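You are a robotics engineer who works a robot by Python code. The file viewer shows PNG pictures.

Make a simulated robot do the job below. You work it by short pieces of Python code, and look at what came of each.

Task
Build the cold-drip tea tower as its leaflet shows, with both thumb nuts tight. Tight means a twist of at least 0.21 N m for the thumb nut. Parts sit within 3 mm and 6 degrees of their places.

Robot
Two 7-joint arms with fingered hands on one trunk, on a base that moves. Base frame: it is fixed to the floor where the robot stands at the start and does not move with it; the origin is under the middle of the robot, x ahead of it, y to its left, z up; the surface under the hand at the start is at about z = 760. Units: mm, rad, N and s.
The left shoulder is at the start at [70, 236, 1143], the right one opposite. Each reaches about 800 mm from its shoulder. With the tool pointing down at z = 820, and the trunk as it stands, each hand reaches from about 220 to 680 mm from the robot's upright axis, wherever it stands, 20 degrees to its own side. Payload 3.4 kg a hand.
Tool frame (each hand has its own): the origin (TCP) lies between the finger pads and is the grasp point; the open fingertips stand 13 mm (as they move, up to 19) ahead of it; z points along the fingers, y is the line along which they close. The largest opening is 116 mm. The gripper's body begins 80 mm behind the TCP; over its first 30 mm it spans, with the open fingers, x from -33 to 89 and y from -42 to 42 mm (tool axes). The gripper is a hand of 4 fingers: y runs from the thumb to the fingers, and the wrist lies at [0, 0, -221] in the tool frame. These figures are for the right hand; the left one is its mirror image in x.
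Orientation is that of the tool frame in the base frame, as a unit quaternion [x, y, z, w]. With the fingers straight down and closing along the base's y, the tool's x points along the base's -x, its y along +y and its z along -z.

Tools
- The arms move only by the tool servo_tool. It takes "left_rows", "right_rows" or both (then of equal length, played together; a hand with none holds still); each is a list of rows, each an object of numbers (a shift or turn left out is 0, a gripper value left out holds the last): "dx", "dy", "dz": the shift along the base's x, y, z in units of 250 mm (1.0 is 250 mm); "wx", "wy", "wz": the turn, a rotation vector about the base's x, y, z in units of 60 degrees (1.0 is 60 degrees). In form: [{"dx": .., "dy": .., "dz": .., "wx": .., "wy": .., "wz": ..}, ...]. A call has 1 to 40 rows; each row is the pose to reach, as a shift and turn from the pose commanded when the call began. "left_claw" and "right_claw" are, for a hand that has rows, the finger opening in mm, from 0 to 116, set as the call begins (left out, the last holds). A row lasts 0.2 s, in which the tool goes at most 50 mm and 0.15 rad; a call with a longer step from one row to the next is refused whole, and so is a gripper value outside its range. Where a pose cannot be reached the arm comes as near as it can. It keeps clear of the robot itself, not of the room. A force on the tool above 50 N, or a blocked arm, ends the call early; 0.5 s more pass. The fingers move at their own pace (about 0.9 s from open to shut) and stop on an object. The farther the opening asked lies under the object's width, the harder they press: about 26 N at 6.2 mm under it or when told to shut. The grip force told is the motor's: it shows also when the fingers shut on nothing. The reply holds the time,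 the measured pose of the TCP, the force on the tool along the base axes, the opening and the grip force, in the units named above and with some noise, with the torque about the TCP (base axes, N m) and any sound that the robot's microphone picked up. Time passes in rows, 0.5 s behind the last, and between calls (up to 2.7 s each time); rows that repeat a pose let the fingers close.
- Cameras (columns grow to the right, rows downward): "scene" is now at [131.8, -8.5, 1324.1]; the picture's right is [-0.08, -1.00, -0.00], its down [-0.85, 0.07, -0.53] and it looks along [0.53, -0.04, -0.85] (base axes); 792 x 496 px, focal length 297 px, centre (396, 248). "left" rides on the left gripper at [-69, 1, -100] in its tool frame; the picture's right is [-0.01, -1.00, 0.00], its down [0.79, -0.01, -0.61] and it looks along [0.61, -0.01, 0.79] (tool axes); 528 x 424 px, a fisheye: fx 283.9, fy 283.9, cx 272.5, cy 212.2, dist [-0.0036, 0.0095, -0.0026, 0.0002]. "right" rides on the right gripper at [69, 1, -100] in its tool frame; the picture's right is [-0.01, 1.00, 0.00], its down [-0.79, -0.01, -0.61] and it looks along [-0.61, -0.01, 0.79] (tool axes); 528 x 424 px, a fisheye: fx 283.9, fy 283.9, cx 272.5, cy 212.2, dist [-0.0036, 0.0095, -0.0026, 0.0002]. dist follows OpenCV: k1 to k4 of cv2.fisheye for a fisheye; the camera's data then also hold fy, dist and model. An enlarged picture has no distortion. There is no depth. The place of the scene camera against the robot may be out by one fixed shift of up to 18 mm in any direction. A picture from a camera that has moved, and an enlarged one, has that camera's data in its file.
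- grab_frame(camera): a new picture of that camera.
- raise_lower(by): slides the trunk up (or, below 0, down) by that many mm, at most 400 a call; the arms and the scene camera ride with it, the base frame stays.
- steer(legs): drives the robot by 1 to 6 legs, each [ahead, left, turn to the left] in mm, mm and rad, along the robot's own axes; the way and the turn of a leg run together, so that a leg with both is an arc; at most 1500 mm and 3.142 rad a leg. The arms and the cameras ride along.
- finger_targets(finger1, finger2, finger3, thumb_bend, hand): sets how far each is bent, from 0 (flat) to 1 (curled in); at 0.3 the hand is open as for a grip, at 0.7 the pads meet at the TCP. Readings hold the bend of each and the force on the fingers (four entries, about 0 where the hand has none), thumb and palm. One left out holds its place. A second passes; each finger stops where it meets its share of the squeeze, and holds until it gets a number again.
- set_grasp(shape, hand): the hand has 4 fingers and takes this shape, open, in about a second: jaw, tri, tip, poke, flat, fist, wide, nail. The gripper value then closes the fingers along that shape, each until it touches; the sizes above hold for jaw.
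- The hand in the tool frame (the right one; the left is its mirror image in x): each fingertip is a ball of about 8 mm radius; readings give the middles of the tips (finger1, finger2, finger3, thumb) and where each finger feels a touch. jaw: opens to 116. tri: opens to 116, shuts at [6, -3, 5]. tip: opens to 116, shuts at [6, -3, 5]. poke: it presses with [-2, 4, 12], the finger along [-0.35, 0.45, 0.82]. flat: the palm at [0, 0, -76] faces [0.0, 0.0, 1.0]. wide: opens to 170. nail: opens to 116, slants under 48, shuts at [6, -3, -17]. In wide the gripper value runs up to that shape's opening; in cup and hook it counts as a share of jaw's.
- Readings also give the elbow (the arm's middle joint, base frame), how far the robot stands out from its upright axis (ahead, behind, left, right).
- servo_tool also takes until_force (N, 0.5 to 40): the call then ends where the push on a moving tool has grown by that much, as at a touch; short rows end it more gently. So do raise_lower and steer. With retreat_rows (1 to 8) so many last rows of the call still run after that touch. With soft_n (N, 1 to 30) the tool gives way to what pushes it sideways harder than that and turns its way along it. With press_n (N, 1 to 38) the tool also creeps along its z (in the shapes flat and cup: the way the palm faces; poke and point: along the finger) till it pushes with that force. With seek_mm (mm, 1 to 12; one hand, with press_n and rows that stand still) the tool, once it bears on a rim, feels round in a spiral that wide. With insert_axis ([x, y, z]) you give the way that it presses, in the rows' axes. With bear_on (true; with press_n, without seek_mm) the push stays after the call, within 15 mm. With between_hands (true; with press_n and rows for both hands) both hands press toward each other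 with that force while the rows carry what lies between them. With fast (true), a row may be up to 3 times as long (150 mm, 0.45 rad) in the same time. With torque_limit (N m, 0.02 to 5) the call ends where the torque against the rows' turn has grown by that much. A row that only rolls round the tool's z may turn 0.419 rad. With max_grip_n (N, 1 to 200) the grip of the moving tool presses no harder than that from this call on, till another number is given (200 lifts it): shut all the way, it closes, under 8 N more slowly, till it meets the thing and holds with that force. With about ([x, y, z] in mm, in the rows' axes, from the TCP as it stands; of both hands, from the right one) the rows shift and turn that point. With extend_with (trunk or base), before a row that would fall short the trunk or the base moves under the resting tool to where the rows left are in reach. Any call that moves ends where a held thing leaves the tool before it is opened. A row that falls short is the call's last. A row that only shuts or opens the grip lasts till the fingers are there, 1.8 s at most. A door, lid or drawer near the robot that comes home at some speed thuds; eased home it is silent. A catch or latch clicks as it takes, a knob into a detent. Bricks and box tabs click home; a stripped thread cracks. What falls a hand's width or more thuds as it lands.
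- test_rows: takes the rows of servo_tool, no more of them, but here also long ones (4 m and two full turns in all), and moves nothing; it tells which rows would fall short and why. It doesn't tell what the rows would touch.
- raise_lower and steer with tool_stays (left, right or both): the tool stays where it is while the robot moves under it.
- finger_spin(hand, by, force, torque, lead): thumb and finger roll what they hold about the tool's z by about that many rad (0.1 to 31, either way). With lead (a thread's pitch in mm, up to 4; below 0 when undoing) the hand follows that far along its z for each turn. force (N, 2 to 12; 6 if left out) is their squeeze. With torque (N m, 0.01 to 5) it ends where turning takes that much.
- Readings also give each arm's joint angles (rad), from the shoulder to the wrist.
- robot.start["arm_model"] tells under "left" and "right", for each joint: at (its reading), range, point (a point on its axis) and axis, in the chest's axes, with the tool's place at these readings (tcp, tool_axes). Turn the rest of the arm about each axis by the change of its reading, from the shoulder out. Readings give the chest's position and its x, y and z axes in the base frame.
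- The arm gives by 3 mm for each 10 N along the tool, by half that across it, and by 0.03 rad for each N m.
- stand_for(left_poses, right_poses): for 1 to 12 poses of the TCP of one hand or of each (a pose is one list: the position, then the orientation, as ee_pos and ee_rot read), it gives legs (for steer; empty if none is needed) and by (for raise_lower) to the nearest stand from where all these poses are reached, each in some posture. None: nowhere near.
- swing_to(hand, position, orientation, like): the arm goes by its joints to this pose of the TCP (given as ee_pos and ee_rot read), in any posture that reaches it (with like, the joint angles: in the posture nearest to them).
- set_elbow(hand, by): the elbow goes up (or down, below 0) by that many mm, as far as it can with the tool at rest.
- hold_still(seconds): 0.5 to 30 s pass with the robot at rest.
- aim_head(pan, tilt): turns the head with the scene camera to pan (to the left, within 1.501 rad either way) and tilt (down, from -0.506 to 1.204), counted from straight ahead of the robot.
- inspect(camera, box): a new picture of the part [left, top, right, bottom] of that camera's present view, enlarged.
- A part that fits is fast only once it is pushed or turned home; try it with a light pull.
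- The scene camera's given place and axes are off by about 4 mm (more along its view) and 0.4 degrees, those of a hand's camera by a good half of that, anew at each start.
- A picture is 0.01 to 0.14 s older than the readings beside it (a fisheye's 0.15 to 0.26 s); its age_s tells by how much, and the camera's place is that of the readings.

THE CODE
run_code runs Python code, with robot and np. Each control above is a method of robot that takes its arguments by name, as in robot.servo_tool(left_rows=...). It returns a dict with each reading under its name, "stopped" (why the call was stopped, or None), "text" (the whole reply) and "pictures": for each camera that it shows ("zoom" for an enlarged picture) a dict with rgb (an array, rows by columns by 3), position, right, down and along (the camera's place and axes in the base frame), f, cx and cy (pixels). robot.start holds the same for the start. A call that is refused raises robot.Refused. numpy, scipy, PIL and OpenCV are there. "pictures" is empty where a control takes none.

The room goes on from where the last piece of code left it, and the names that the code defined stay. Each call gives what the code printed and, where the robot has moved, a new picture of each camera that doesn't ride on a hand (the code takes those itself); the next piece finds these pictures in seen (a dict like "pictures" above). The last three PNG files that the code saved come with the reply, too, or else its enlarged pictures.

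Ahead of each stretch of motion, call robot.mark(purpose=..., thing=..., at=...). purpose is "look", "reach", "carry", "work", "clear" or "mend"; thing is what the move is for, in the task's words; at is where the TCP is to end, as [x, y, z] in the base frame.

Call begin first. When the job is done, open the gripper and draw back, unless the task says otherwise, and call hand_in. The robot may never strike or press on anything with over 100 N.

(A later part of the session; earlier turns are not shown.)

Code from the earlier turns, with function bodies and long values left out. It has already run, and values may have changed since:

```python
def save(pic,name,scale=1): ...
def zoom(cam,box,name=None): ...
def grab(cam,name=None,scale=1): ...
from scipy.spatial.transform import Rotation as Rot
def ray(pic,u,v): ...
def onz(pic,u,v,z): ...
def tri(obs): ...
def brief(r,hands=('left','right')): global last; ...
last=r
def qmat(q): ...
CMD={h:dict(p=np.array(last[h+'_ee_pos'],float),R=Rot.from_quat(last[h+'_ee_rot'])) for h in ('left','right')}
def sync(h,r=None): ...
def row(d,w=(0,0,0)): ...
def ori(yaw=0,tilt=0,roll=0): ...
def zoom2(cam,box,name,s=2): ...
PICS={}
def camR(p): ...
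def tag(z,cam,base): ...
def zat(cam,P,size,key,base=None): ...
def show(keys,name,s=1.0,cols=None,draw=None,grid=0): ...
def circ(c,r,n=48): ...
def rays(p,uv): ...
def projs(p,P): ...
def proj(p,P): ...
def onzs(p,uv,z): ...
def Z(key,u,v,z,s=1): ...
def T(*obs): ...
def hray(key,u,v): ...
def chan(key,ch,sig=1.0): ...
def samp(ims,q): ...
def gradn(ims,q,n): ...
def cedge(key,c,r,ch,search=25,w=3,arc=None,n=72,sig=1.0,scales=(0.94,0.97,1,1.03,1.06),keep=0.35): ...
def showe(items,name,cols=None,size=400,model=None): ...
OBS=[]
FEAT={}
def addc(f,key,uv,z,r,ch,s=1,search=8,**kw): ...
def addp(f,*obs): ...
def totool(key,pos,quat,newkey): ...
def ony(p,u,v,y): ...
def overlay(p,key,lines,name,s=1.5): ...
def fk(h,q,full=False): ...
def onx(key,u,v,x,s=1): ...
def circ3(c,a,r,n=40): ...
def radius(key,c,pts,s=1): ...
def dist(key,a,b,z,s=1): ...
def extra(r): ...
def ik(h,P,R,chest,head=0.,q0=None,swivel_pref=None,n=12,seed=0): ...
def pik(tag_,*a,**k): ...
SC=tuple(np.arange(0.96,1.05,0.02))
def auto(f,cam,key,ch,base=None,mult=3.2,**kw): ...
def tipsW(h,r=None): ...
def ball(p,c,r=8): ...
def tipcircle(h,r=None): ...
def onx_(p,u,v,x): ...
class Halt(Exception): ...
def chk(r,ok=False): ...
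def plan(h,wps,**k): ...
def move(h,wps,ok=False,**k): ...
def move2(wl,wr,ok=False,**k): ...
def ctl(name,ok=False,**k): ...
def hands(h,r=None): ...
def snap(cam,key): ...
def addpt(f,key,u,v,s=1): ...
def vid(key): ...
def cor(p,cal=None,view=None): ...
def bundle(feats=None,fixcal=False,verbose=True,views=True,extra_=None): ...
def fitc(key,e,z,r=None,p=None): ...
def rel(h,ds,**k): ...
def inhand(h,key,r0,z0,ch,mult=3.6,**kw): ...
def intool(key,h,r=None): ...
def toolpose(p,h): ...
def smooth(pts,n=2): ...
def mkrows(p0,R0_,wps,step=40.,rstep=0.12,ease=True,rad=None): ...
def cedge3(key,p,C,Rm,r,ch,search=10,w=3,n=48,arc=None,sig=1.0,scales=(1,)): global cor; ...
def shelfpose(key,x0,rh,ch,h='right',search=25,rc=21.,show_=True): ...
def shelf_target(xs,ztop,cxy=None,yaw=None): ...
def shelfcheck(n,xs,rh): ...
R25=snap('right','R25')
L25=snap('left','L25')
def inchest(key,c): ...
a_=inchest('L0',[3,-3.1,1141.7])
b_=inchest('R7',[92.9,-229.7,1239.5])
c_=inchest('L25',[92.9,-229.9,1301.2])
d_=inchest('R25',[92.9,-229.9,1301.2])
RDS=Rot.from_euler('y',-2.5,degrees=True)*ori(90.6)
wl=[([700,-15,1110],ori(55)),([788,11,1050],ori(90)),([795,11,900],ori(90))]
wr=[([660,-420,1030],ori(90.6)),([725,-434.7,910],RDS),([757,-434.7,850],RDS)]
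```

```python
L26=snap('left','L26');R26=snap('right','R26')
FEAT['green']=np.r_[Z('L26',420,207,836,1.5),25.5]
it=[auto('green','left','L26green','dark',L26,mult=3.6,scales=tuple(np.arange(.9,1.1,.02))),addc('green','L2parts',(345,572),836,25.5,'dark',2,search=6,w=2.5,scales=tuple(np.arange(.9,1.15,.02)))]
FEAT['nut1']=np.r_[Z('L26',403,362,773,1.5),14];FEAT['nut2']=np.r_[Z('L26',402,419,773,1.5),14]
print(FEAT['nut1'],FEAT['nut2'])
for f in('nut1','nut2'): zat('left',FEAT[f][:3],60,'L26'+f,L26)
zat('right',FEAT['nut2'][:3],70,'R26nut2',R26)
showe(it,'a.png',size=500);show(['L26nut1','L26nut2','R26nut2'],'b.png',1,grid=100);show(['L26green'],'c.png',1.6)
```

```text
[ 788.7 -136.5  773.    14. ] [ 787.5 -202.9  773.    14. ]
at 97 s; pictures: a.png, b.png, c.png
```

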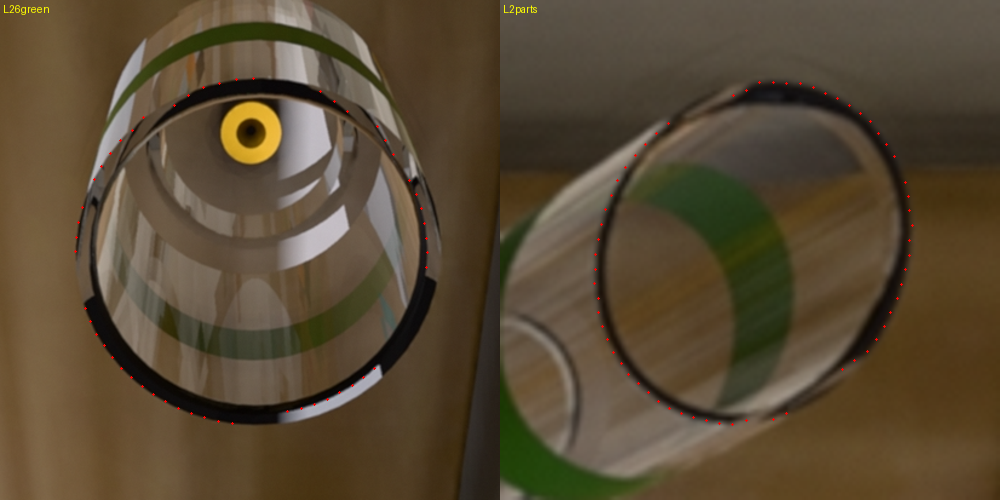

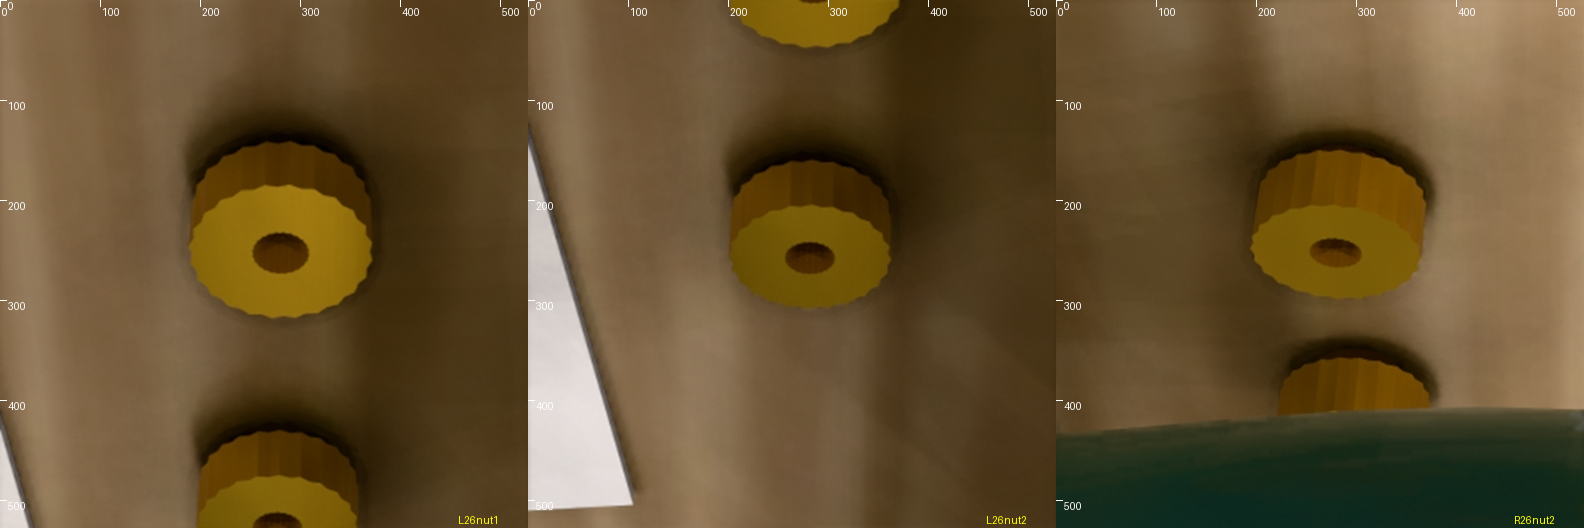

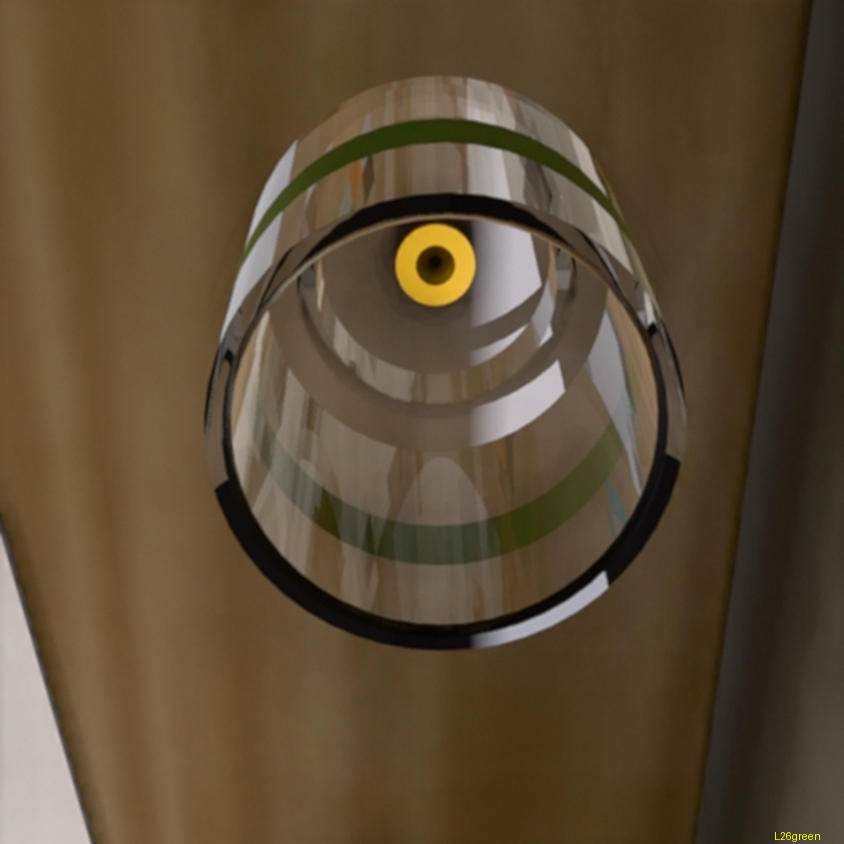

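```python
OBS[:]=[o for o in OBS if not(o[0]=='green' and o[1]=='L26green')]
OBS.append(('green','L26green',(np.array([(204,440),(688,435),(445,193),(450,650),(216,490),(680,465),(300,605),(610,592),(350,207),(540,212)])+.5)/1.6-.5))
for f,k,uv in[('nut1','L26nut1',(280,251)),('nut2','L26nut2',(282,257)),('nut2','R26nut2',(280,251))]: addc(f,k,uv,772,14,'yellow',search=3,w=3,scales=SC)
addc('nut1','L2parts',(562,683),772,14,'yellow',2,search=2,w=2,scales=SC);addc('nut2','L2parts',(731,685),772,14,'yellow',2,search=2,w=2,scales=SC)
addp('nut1h',('L26nut1',280,252),('L2parts',562,683,2));addp('nut2h',('L26nut2',282,257),('L2parts',731,685,2),('R26nut2',280,252))
addp('greenjet',('L26green',436,264,1.6),('L2parts',177,672,2))
bundle(verbose=['green','nut1','nut2','nut1h','nut2h','greenjet'])
print('green in this view',fitc('L26green',[o for o in OBS if o[:2]==('green','L26green')][0][2],FEAT['green'][2]),toolpose(L26,'left')[0])
print('nut hole dia',dist('L26nut1',(253,252),(309,252),772),'nut height',[(z,round(float(np.linalg.norm(Z('L26nut1',280,142,z)[:2]-FEAT['nut1'][:2])),1)) for z in(758,760,762)])
tp,Rt=toolpose(R26,'right'); Rw=ori(90.5).as_matrix()
xd0=np.r_[Rt.T@(np.array([771,-434.7,784.3])-tp),Rot.from_matrix(Rt.T@Rw).as_rotvec()]
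xd=shelfpose('R26',xd0,4.6,'dark',search=15)
Rm=Rt@Rot.from_rotvec(xd[3:]).as_matrix(); DS=tp+Rt@xd[:3]; print(DS,np.degrees(np.arctan2(-Rm[1,0],-Rm[0,0])),Rm[:,2].round(3).tolist(),tp)
```

```text
scene [-0.2  1.2 -4.4] [-0.07, -0.02, 0.05] sd [1.4 2.2 3.5] [0.06, 0.06, 0.06]
left [-2.7  0.6  7.6] [-0.34, 0.03, 0.23] sd [0.6 1.1 1.3] [0.1, 0.09, 0.07]
right [ 0.1  1.9 -2.2] [0.13, -0.01, 0.04] sd [0.4 1.  1.2] [0.06, 0.07, 0.07]
shift [ 6.6 -5.2  5.4] cost 71.5
green [796.5   6.6 831.5  27.9] sd [0.6 1.  1.9] {'L2parts': 0.41, 'L26green': 0.3}
nut1 [ 787.7 -135.   774.    14.1] sd [0.6 2.  2.4] {'L26nut1': 0.16, 'L2parts': 0.22}
nut2 [ 786.9 -201.1  774.6   14. ] sd [0.6 1.  1.6] {'L26nut2': 0.17, 'R26nut2': 0.17, 'L2parts': 0.4}
nut1h [ 787.7 -134.7  774.2   -0. ] sd [0.6 2.1 2.4] {'L26nut1': 0.03, 'L2parts': 0.44}
nut2h [ 786.8 -201.1  774.6    0. ] sd [0.6 1.  1.6] {'L26nut2': 0.07, 'L2parts': 0.18, 'R26nut2': 0.06}
greenjet [796.8   5.1 761.    0. ] sd [0.6 1.  2.2] {'L26green': 0.04, 'L2parts': 0.42}
green in this view (array([796.5,   6.6, 831.5,  27.9]), 0.17) [794.8  13.1 901. ]
nut hole dia 8.8 nut height [(758, 8.8), (760, 10.6), (762, 12.3)]
R26 shelf top centre in tool [ -0.7 -15.1  68.3] rot deg [-1.3 -0.  -0.2] dr [0.15, 0.28] res 0.12
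[ 772.1 -435.2  783.2] 90.89483520218224 [0.02, -0.0, -1.0] [ 754.1 -436.1  850.8]
at 97 s; pictures: a.png
```

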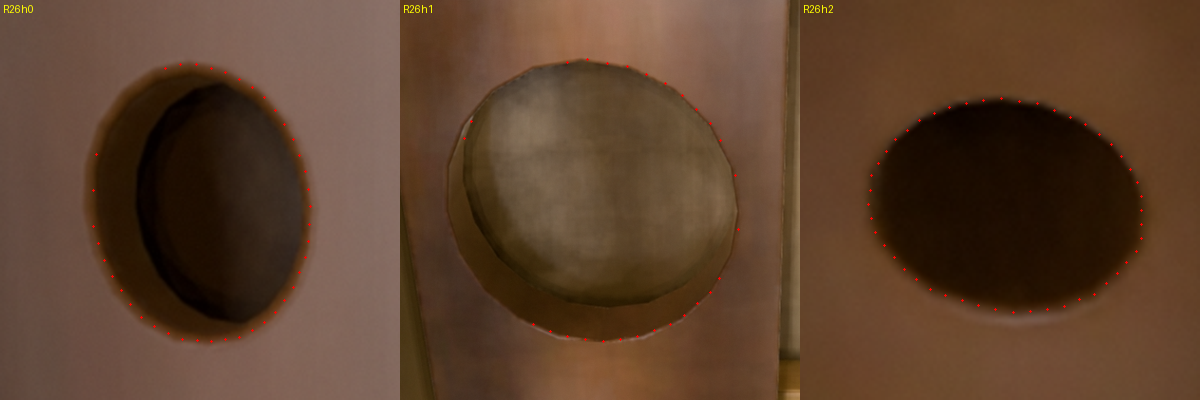

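```python
pl=CMD['left']['p'];pr=CMD['right']['p']
move2([(pl+[1.7,-6.5,-40],None),(pl+[1.7,-6.5,-55],None)],[(pr+[16.5,0.9,-40],None),(pr+[17.3,0.9,-45],None)],step=20)
pl=CMD['left']['p'];pr=CMD['right']['p']
move2([(pl+[0,0,-24],None)],[(pr+[0,0,-23.5],None)],step=5,until_force=5)
L27=snap('left','L27');R27=snap('right','R27');S27=snap('scene','S27');zat('scene',[765,-435,1005],220,'S27w',S27)
show(['L27','R27'],'a.png',1.5);show(['S27w'],'b.png')
```

```text
t 99.0 stopped: None
  left pos [793.5, 4.5, 845.1] rot [-0.707, 0.708, -0.001, -0.002] F [-0.4, -0.3, -0.2] T [0.0, -0.03, -0.02] w 72.9 gf 0.1 elbow [523.7, 98.8, 1192.7]
  right pos [773.0, -434.6, 805.5] rot [0.711, -0.703, 0.016, -0.016] F [0.2, -0.7, 0.1] T [-0.01, 0.02, 0.01] w 72.5 gf 0.0 elbow [520.4, -553.4, 1176.7]
  base [225.9, -228.9, 0.001] trunk [-808.0, 132.0]
   > left joints allow a turn about the tool's z of: [3.316, -2.618]
   > right joints allow a turn about the tool's z of: [2.443, -3.491]
t 100.8 stopped: None
  left pos [795.4, 5.2, 822.5] rot [-0.707, 0.708, -0.001, -0.002] F [0.5, 0.5, 0.3] T [-0.01, 0.04, 0.0] w 72.9 gf 0.0 elbow [523.7, 78.5, 1181.4]
  right pos [772.3, -433.7, 781.2] rot [0.711, -0.703, 0.015, -0.015] F [0.6, 0.5, -0.1] T [0.04, 0.0, 0.0] w 72.5 gf 0.0 elbow [521.3, -530.4, 1163.9]
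  base [225.9, -228.9, 0.001] trunk [-808.0, 132.0]
   > left joints allow a turn about the tool's z of: [3.316, -2.618]
   > right joints allow a turn about the tool's z of: [2.443, -3.491]
at 101 s; pictures: scene, a.png, b.png
```

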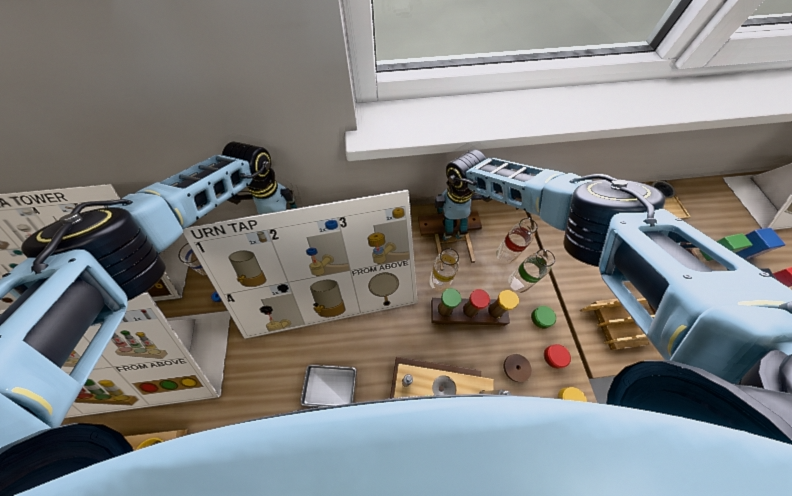

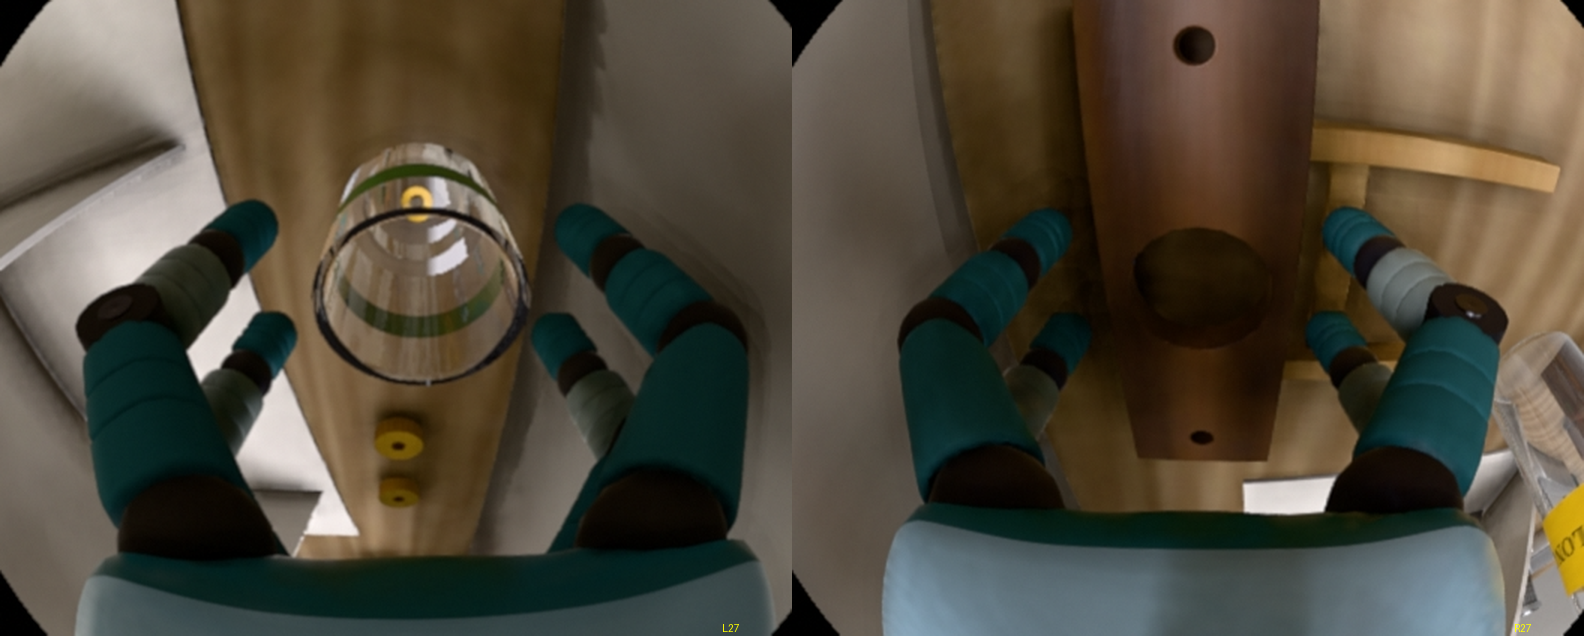

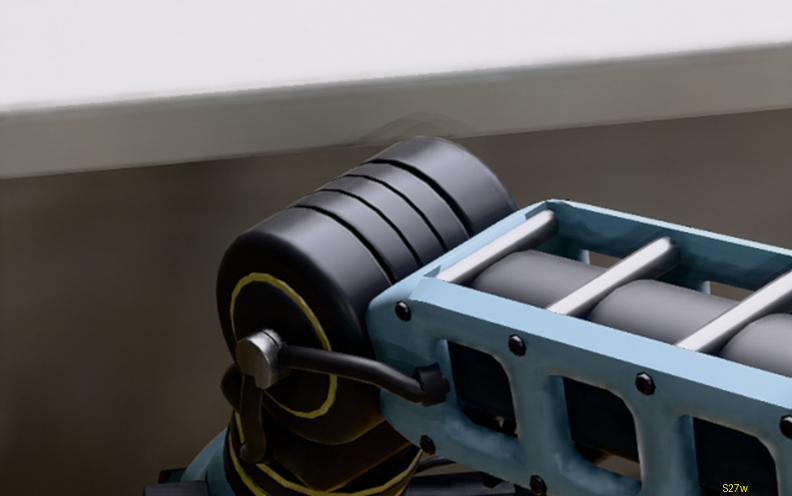

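```python
r=ctl('servo_tool',left_rows=[row([0,0,0])],right_rows=[row([0,0,0])],left_claw=0,right_claw=0,max_grip_n=8)
hands('left');hands('right');print(tipcircle('left'))
robot.mark(purpose='carry',thing='glass with the green band (and dark shelf) toward the tower',at=[357,-328,970])
pl=CMD['left']['p'];pr=CMD['right']['p']
move2([(pl+[0,0,10],None)],[(pr+[-2,0,10],None)],step=5)
hands('left');hands('right');print(tipcircle('left'))
```

```text
t 103.0 stopped: None
  left pos [795.3, 5.3, 822.1] rot [-0.707, 0.708, -0.001, -0.002] F [0.5, -0.5, -0.1] T [0.0, -0.02, 0.0] w 40.9 gf 8.0 elbow [523.7, 78.5, 1181.4]
  right pos [772.4, -433.5, 781.1] rot [0.711, -0.703, 0.015, -0.015] F [-0.8, -0.2, 0.0] T [0.01, 0.02, -0.02] w 51.4 gf 8.4 elbow [521.3, -530.4, 1163.9]
  base [225.9, -228.9, 0.001] trunk [-808.0, 132.0]
   > left joints allow a turn about the tool's z of: [3.316, -2.618]
   > right joints allow a turn about the tool's z of: [2.443, -3.491]
  left tips [[-18.4, 28.2, 4.4], [18.9, 27.6, 3.8], [19.0, -26.8, 3.9], [-19.0, -28.2, 4.1]] forces [7.8, 6.3, 7.6, 0.0, 6.5, 0.0] bend [0.56, 0.57, 0.57, 0.56] touch [[-16.0, 22.6, 4.6], [14.6, 23.3, 3.6], [16.8, -21.5, 4.6], [-15.3, -23.5, 4.7]]
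  right tips [[19.5, 33.2, 4.8], [-19.0, 34.2, 4.9], [-19.0, -33.8, 5.6], [19.7, -33.9, 4.4]] forces [7.1, 7.3, 7.4, 0.0, 6.8, 0.1] bend [0.52, 0.52, 0.52, 0.52] touch [[18.7, 28.1, 5.0], [-19.7, 28.4, 4.8], [-19.2, -27.9, 4.4], [19.3, -28.0, 4.0]]
(array([-0.6,  0.1]), np.float64(33.504759314395585))
t 104.1 stopped: None
  left pos [793.5, 3.8, 832.0] rot [-0.707, 0.708, -0.001, -0.001] F [-0.3, -0.4, -1.3] T [-0.03, -0.01, 0.0] w 41.0 gf 8.3 elbow [527.7, 86.2, 1183.7]
  right pos [771.0, -434.7, 791.3] rot [0.711, -0.703, 0.016, -0.014] F [0.8, 0.1, -0.4] T [-0.03, 0.01, -0.03] w 51.4 gf 7.6 elbow [518.5, -548.5, 1171.0]
  base [226.0, -228.9, 0.001] trunk [-808.0, 132.0]
   > left joints allow a turn about the tool's z of: [3.316, -2.618]
   > right joints allow a turn about the tool's z of: [2.443, -3.491]
  left tips [[-18.4, 28.2, 4.4], [18.9, 27.6, 3.8], [19.0, -26.8, 3.9], [-19.0, -28.2, 4.1]] forces [7.8, 6.3, 7.5, 0.1, 6.5, 0.1] bend [0.56, 0.57, 0.57, 0.56] touch [[-16.2, 23.3, 5.1], [15.5, 23.1, 3.2], [15.7, -21.9, 3.8], [-14.5, -24.1, 5.1]]
  right tips [[19.5, 33.2, 4.8], [-19.0, 34.2, 4.9], [-19.0, -33.8, 5.6], [19.7, -33.9, 4.4]] forces [7.1, 7.2, 7.4, 0.0, 6.8, 0.0] bend [0.52, 0.52, 0.52, 0.52] touch [[19.0, 27.7, 4.7], [-19.1, 27.9, 4.6], [-19.5, -28.3, 4.6], [18.6, -27.4, 4.0]]
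(array([-0.6,  0.1]), np.float64(33.504759314395585))
at 104 s; pictures: scene
```

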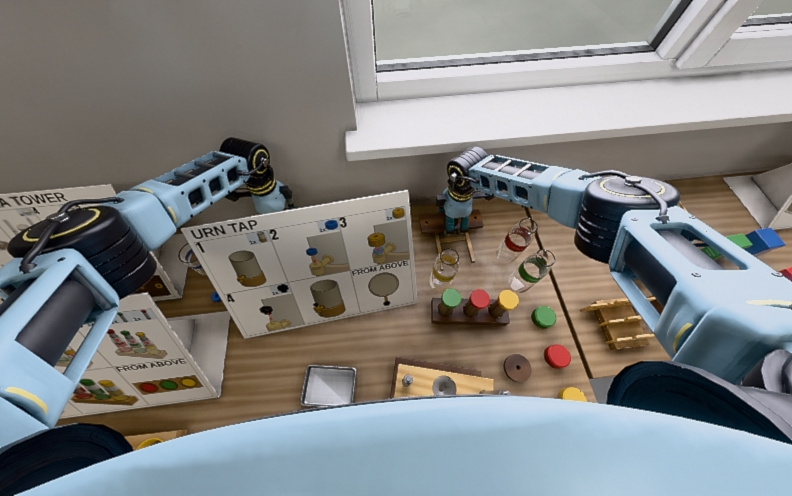

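```python
wl=[([793,5,1040],ori(90)),([765,-5,1112],ori(80)),([620,-130,1125],ori(35)),([492,-328,1115],ori(-14.5))]
wr=[([748,-435,835],None),([722,-437,900],None),([700,-450,965],ori(90.6)),([640,-520,1000],ori(85))]
move2(wl,wr,step=36)
ctl('steer',legs=[[-135,0,0]])
hands('left');hands('right')
```

```text
t 110.1 stopped: None
  left pos [488.5, -326.6, 1115.7] rot [0.125, 0.992, -0.001, -0.001] F [0.3, -0.5, -0.7] T [-0.01, 0.03, 0.01] w 40.2 gf 8.1 elbow [561.2, -33.2, 1301.5]
  right pos [637.4, -519.7, 1001.1] rot [-0.676, 0.737, 0.002, 0.001] F [0.2, 0.7, -0.8] T [0.02, 0.01, -0.03] w 51.5 gf 8.2 elbow [407.8, -716.9, 1277.3]
  base [225.9, -228.9, 0.001] trunk [-808.0, 132.0]
   > left joints allow a turn about the tool's z of: [2.967, -2.967]
   > right joints allow a turn about the tool's z of: [2.094, -3.84]
t 112.3 stopped: None
  left pos [353.5, -327.3, 1116.2] rot [0.124, 0.992, -0.001, -0.001] F [0.2, 0.8, -1.9] T [-0.01, 0.04, -0.01] w 40.2 gf 8.0 elbow [428.4, -29.8, 1297.7]
  right pos [500.9, -519.9, 1000.4] rot [-0.677, 0.736, 0.002, 0.001] F [0.1, 0.5, -1.1] T [-0.01, 0.0, 0.03] w 51.5 gf 8.2 elbow [269.0, -713.6, 1278.4]
  base [84.4, -234.2, -0.001] trunk [-815.0, 125.0]
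  left tips [[-18.4, 28.2, 4.4], [18.4, 26.4, 4.2], [19.0, -26.8, 3.9], [-17.7, -27.4, 3.7]] forces [8.0, 6.5, 8.4, 0.0, 7.4, 0.0] bend [0.56, 0.57, 0.57, 0.56] touch [[-16.3, 22.6, 4.3], [14.6, 23.2, 5.1], [16.6, -23.0, 4.0], [-15.2, -23.6, 4.7]]
  right tips [[19.5, 33.2, 4.8], [-19.4, 32.7, 4.1], [-19.0, -33.8, 5.6], [19.7, -33.9, 4.4]] forces [7.1, 7.1, 7.4, 0.0, 6.8, 0.0] bend [0.53, 0.52, 0.52, 0.52] touch [[18.9, 28.9, 5.3], [-18.7, 27.0, 5.2], [-19.4, -28.1, 5.1], [18.9, -27.6, 4.3]]
at 112 s; pictures: scene
```

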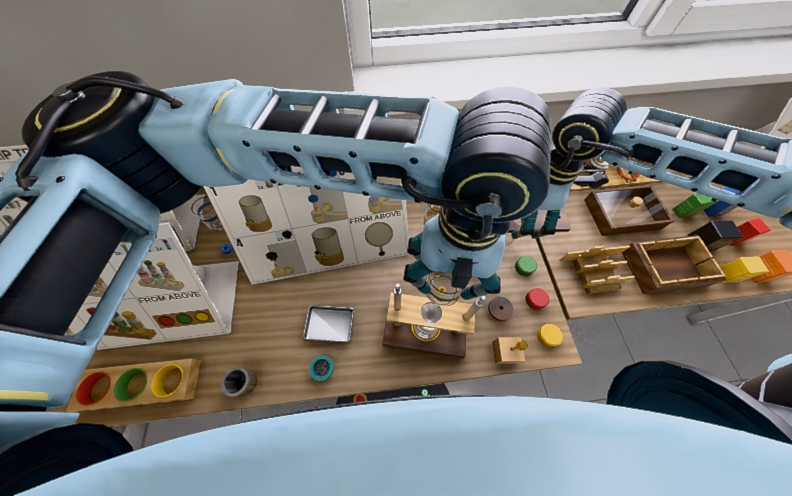

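```python
L28=snap('left','L28');S28=snap('scene','S28'); print(toolpose(L28,'left')[0])
FEAT['ls_c']=np.array([357.7,-327.4,912,21.3])
zat('left',[357,-328,930],200,'L28t',L28);zat('scene',[357,-328,980],260,'S28t',S28)
dr=[(circ(FEAT['ls_c'][:3],21.3),'red')]+[(circ(FEAT[f][:3],2.9),'cyan') for f in('rodL','rodR')]
show(['L28t','S28t'],'a.png',1,draw=dr)
```

```text
[ 354.1 -327.2 1116.4]
at 112 s; pictures: a.png
```

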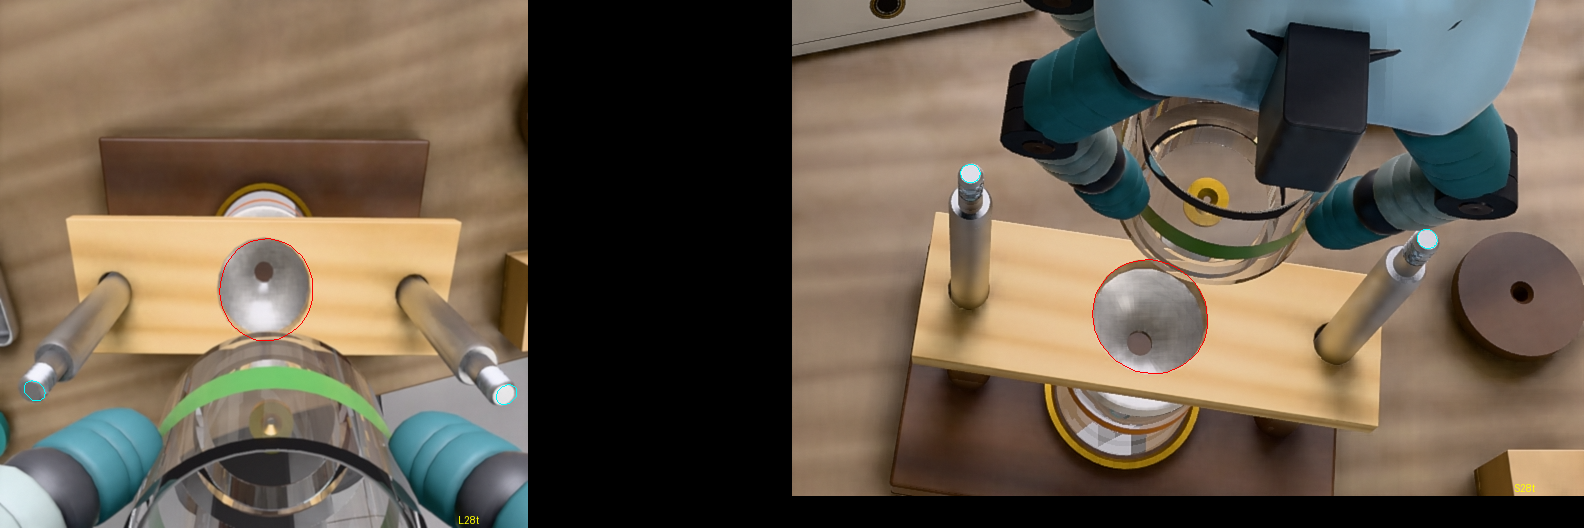

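```python
tp=toolpose(L28,'left')[0]; dl=np.array([357.3,-327.5,982])-tp; p=CMD['left']['p']
move('left',[(p+dl*[1,1,0.3],None),(p+dl,None)],step=30)
L29=snap('left','L29');S29=snap('scene','S29'); tp,Rt=toolpose(L29,'left'); print(tp)
zat('left',tp-[0,0,45],90,'L29t',L29);zat('scene',tp-[0,0,50],130,'S29t',S29)
dr=[(circ(FEAT['ls_c'][:3],21.3),'red'),(circ(tp+[0.6,0,-59],5.5),'cyan'),(circ(tp+[0.6,0,9.3],27.5),'cyan')]
show(['L29t'],'a.png',1.8,draw=dr,grid=90);show(['S29t'],'b.png',1.6,draw=dr,grid=80)
```

```text
t 114.2 stopped: None
  left pos [356.3, -327.0, 981.4] rot [0.125, 0.992, -0.001, -0.001] F [-0.4, -0.7, -0.9] T [0.04, 0.0, 0.01] w 40.2 gf 8.4 elbow [417.8, -33.9, 1244.6]
  base [84.4, -234.2, -0.001] trunk [-815.0, 125.0]
   > left joints allow a turn about the tool's z of: [2.967, -3.316]
[ 356.5 -326.7  983.6]
at 114 s; pictures: scene, a.png, b.png
```

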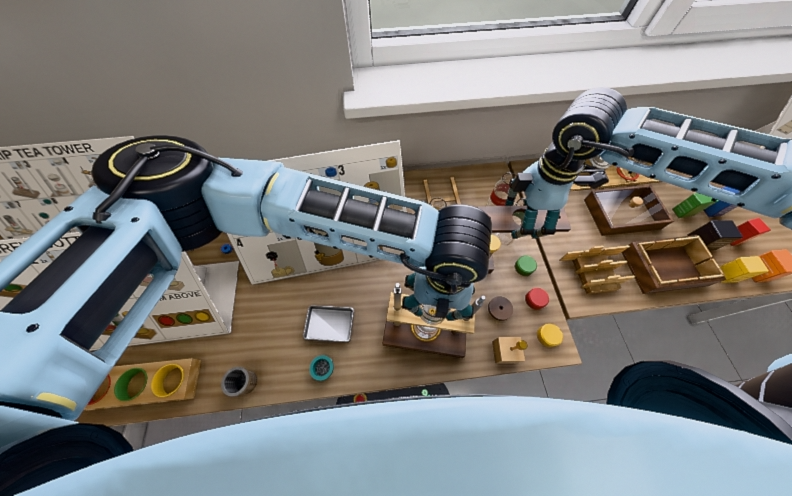

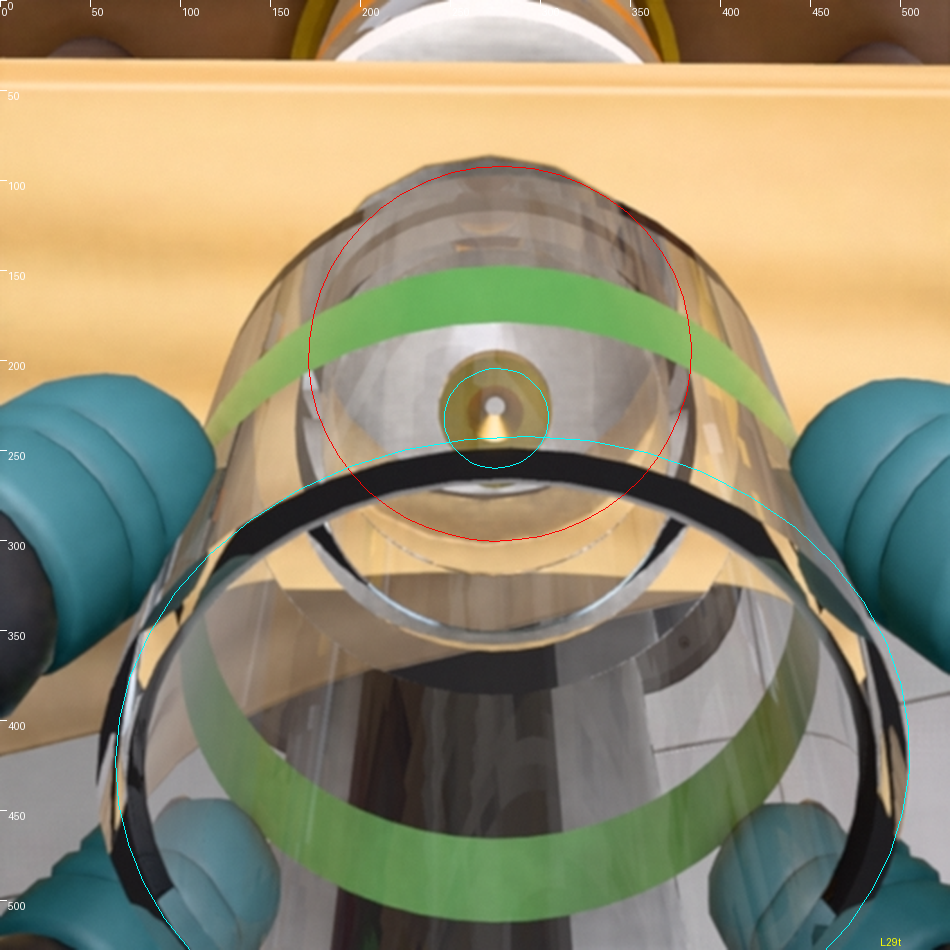

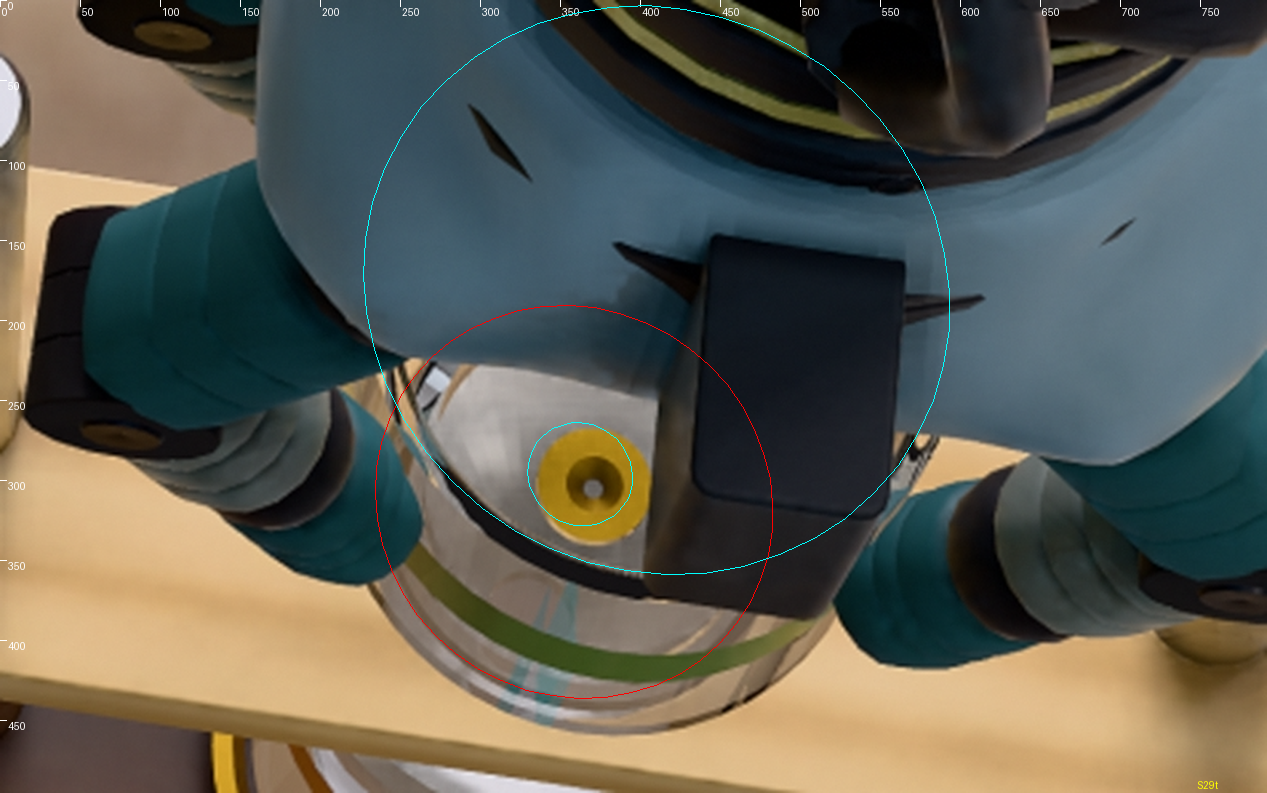

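```python
r=rel('left',[[1.0,0.5,-4],[1.0,0.5,-28]],step=4,until_force=3,ok=True,ease=False)
hands('left')
L30=snap('left','L30');S30=snap('scene','S30'); tp,Rt=toolpose(L30,'left'); print(tp)
zat('left',tp-[0,0,35],100,'L30t',L30);zat('scene',tp-[0,0,50],130,'S30t',S30)
show(['L30t','S30t'],'a.png',1)
```

```text
t 116.4 stopped: stopped in row 8 (left hand): the force on the tool changed by as much as was asked; the commanded pose now lies on the row's line, as far along as the tool got
  left pos [358.0, -327.9, 959.0] rot [0.125, 0.992, 0.0, 0.0] F [0.4, 0.2, -0.2] T [0.03, 0.0, 0.03] w 40.8 gf 8.0 elbow [415.8, -32.6, 1234.3]
  base [84.4, -234.2, -0.001] trunk [-815.0, 125.0]
   > left joints allow a turn about the tool's z of: [2.967, -3.316]
   > stopped in row 8 (left hand): the force on the tool changed by as much as was asked; the commanded pose now lies on the row's line, as far along as the tool got
  left tips [[-18.4, 28.2, 4.4], [19.2, 27.6, 4.4], [19.0, -26.8, 3.9], [-18.9, -27.3, 3.0]] forces [8.1, 7.5, 8.1, 0.0, 7.7, 0.1] bend [0.56, 0.57, 0.57, 0.56] touch [[-16.5, 23.2, 4.5], [15.7, 23.1, 3.8], [15.8, -21.7, 4.2], [-14.8, -24.0, 3.8]]
[ 357.8 -327.7  959.3]
at 116 s; pictures: scene, a.png
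```

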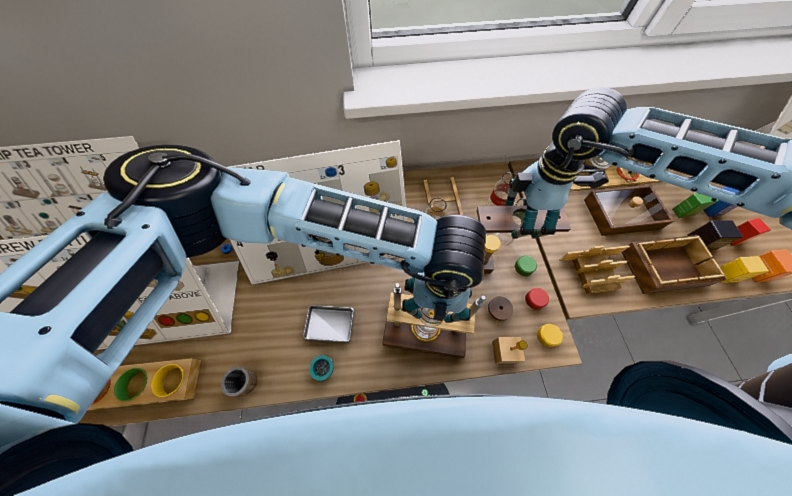

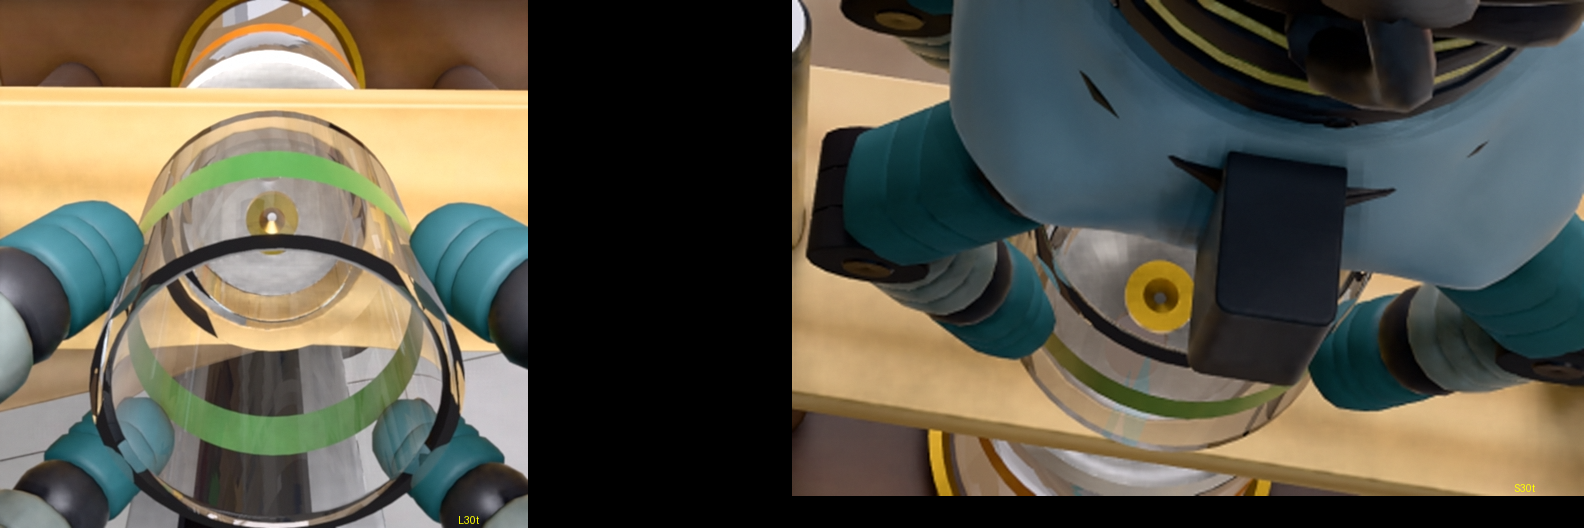

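```python
robot.mark(purpose='clear',thing='glass with the green band',at=[357,-328,1075])
rel('left',[[0,0,0]],claw=58,quiet=True)
b=FEAT['basket'];t=FEAT['teal']
dr=[(circ(b[:3],b[3]),'red'),(circ(b[:3]-[0,0,8],b[3]),'lime'),(circ([b[0],b[1],761],24),'cyan'),(circ(t[:3],t[3]),'red'),(circ(t[:3]-[0,0,10],t[3]),'lime'),(circ([t[0],t[1],761],20),'cyan')]
show(['R3basket','R3teal','R7teal'],'a.png',1,draw=dr);show(['S7basket','R1basket'],'b.png',1,draw=dr)
print('basket inner',radius('S2basket',b[:3],[(280,240),(564,250),(420,92)]),'teal inner',radius('S2teal',t[:3],[(235,215),(485,255),(340,93)]))
```

```text
> left joints allow a turn about the tool's z of: [2.967, -3.316]
basket inner [22.5, 22.9, 22.9] teal inner [18.6, 19.5, 19.3]
at 118 s; pictures: scene, a.png, b.png
```

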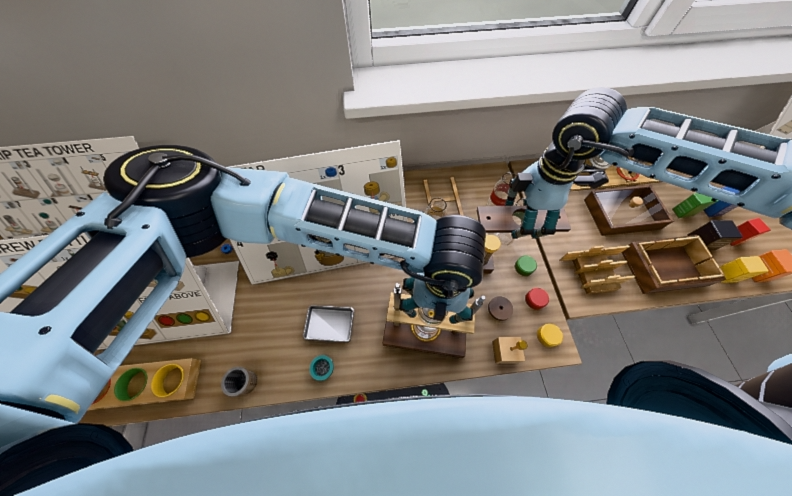

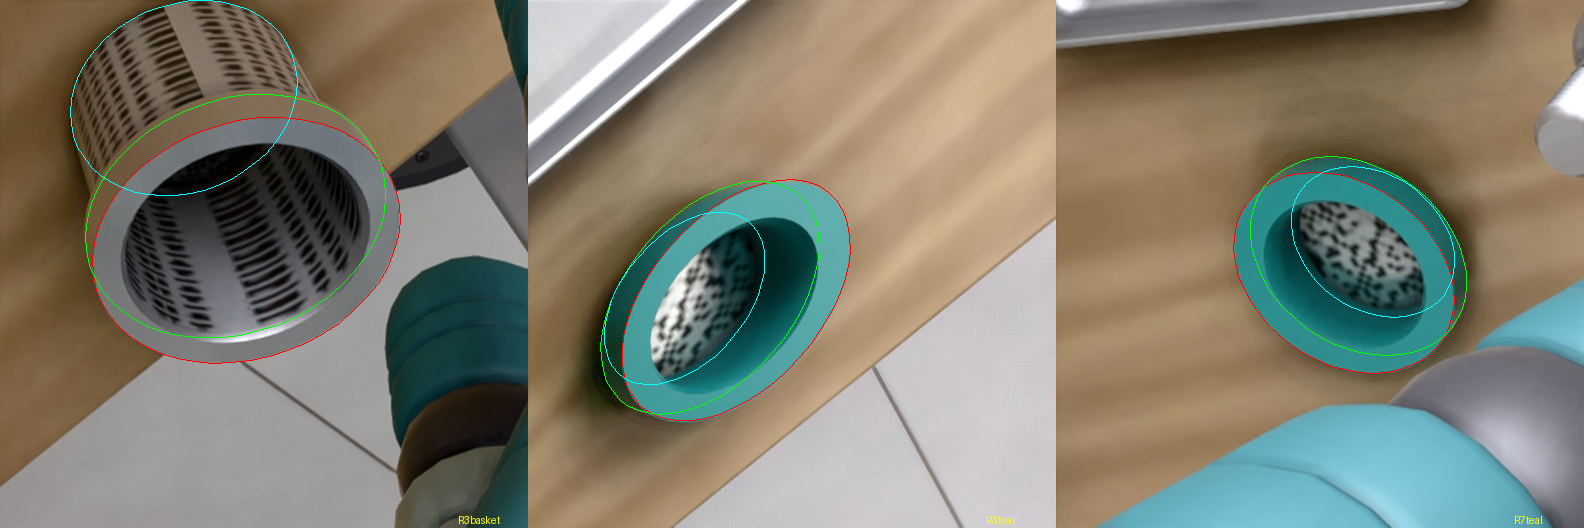

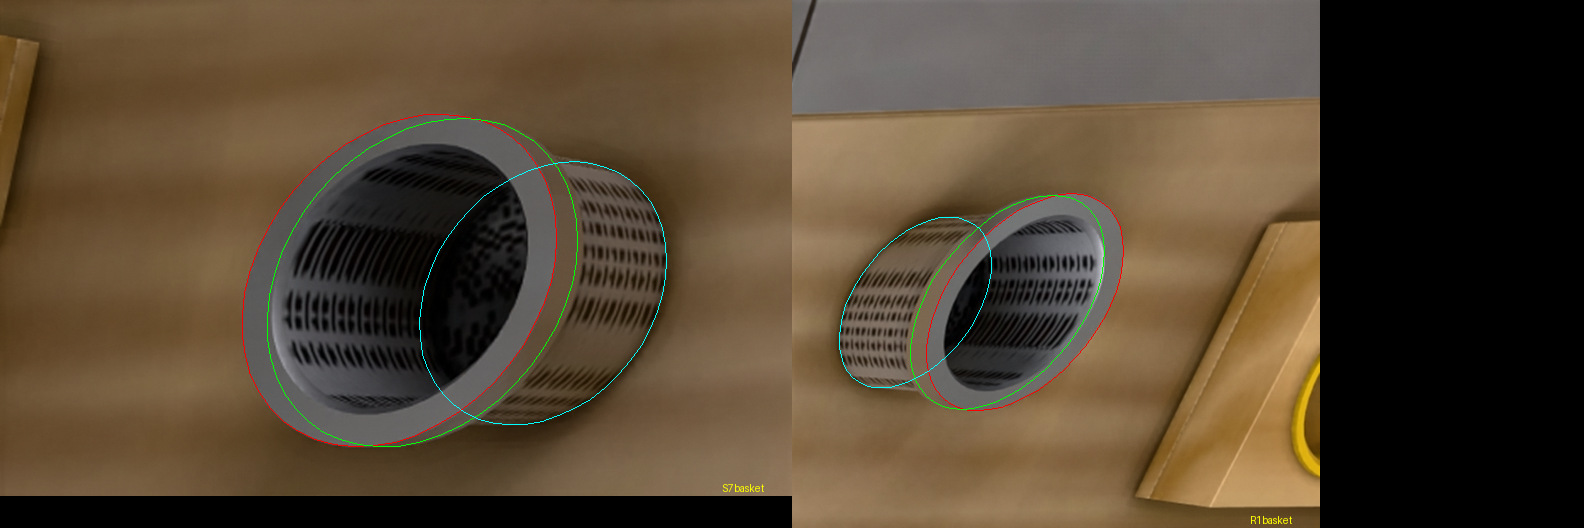

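```python
p=CMD['left']['p']
robot.mark(purpose='reach',thing='grey filter basket (step 6)',at=[279.5,88,814])
move('left',[(p+[0,0,100],None),([365,-300,1078],None),([388,-190,1080],None),([390,-100,1000],None),([345,25,905],None),([279.5,88,865],None)],step=38)
L31=snap('left','L31');S31=snap('scene','S31'); tp,Rt=toolpose(L31,'left'); print(tp)
FEAT['green2']=np.array([357.7,-327.4,968.5,27.9])
it=[auto('basket','left','L31b','b',L31),auto('green2','scene','S31g','dark',S31,search=10)]
print(fitc('L31b',it[0][1],814.7),fitc('S31g',it[1][1],968.5))
showe(it,'a.png',size=600)
```

```text
t 122.5 stopped: None
  left pos [278.9, 87.5, 865.3] rot [0.125, 0.992, -0.002, 0.0] F [-0.1, 0.9, 0.5] T [0.02, -0.02, 0.0] w 58.4 gf 0.0 elbow [157.3, 282.7, 1291.8]
  base [84.4, -234.2, -0.001] trunk [-815.0, 125.0]
   > left joints allow a turn about the tool's z of: [2.269, -3.665]
[280.   87.2 866. ]
(array([280.1,  87.1, 814.7,  28.2]), 0.02) (array([ 357.2, -328.2,  968.5,   28. ]), 0.05)
at 123 s; pictures: scene, a.png
```

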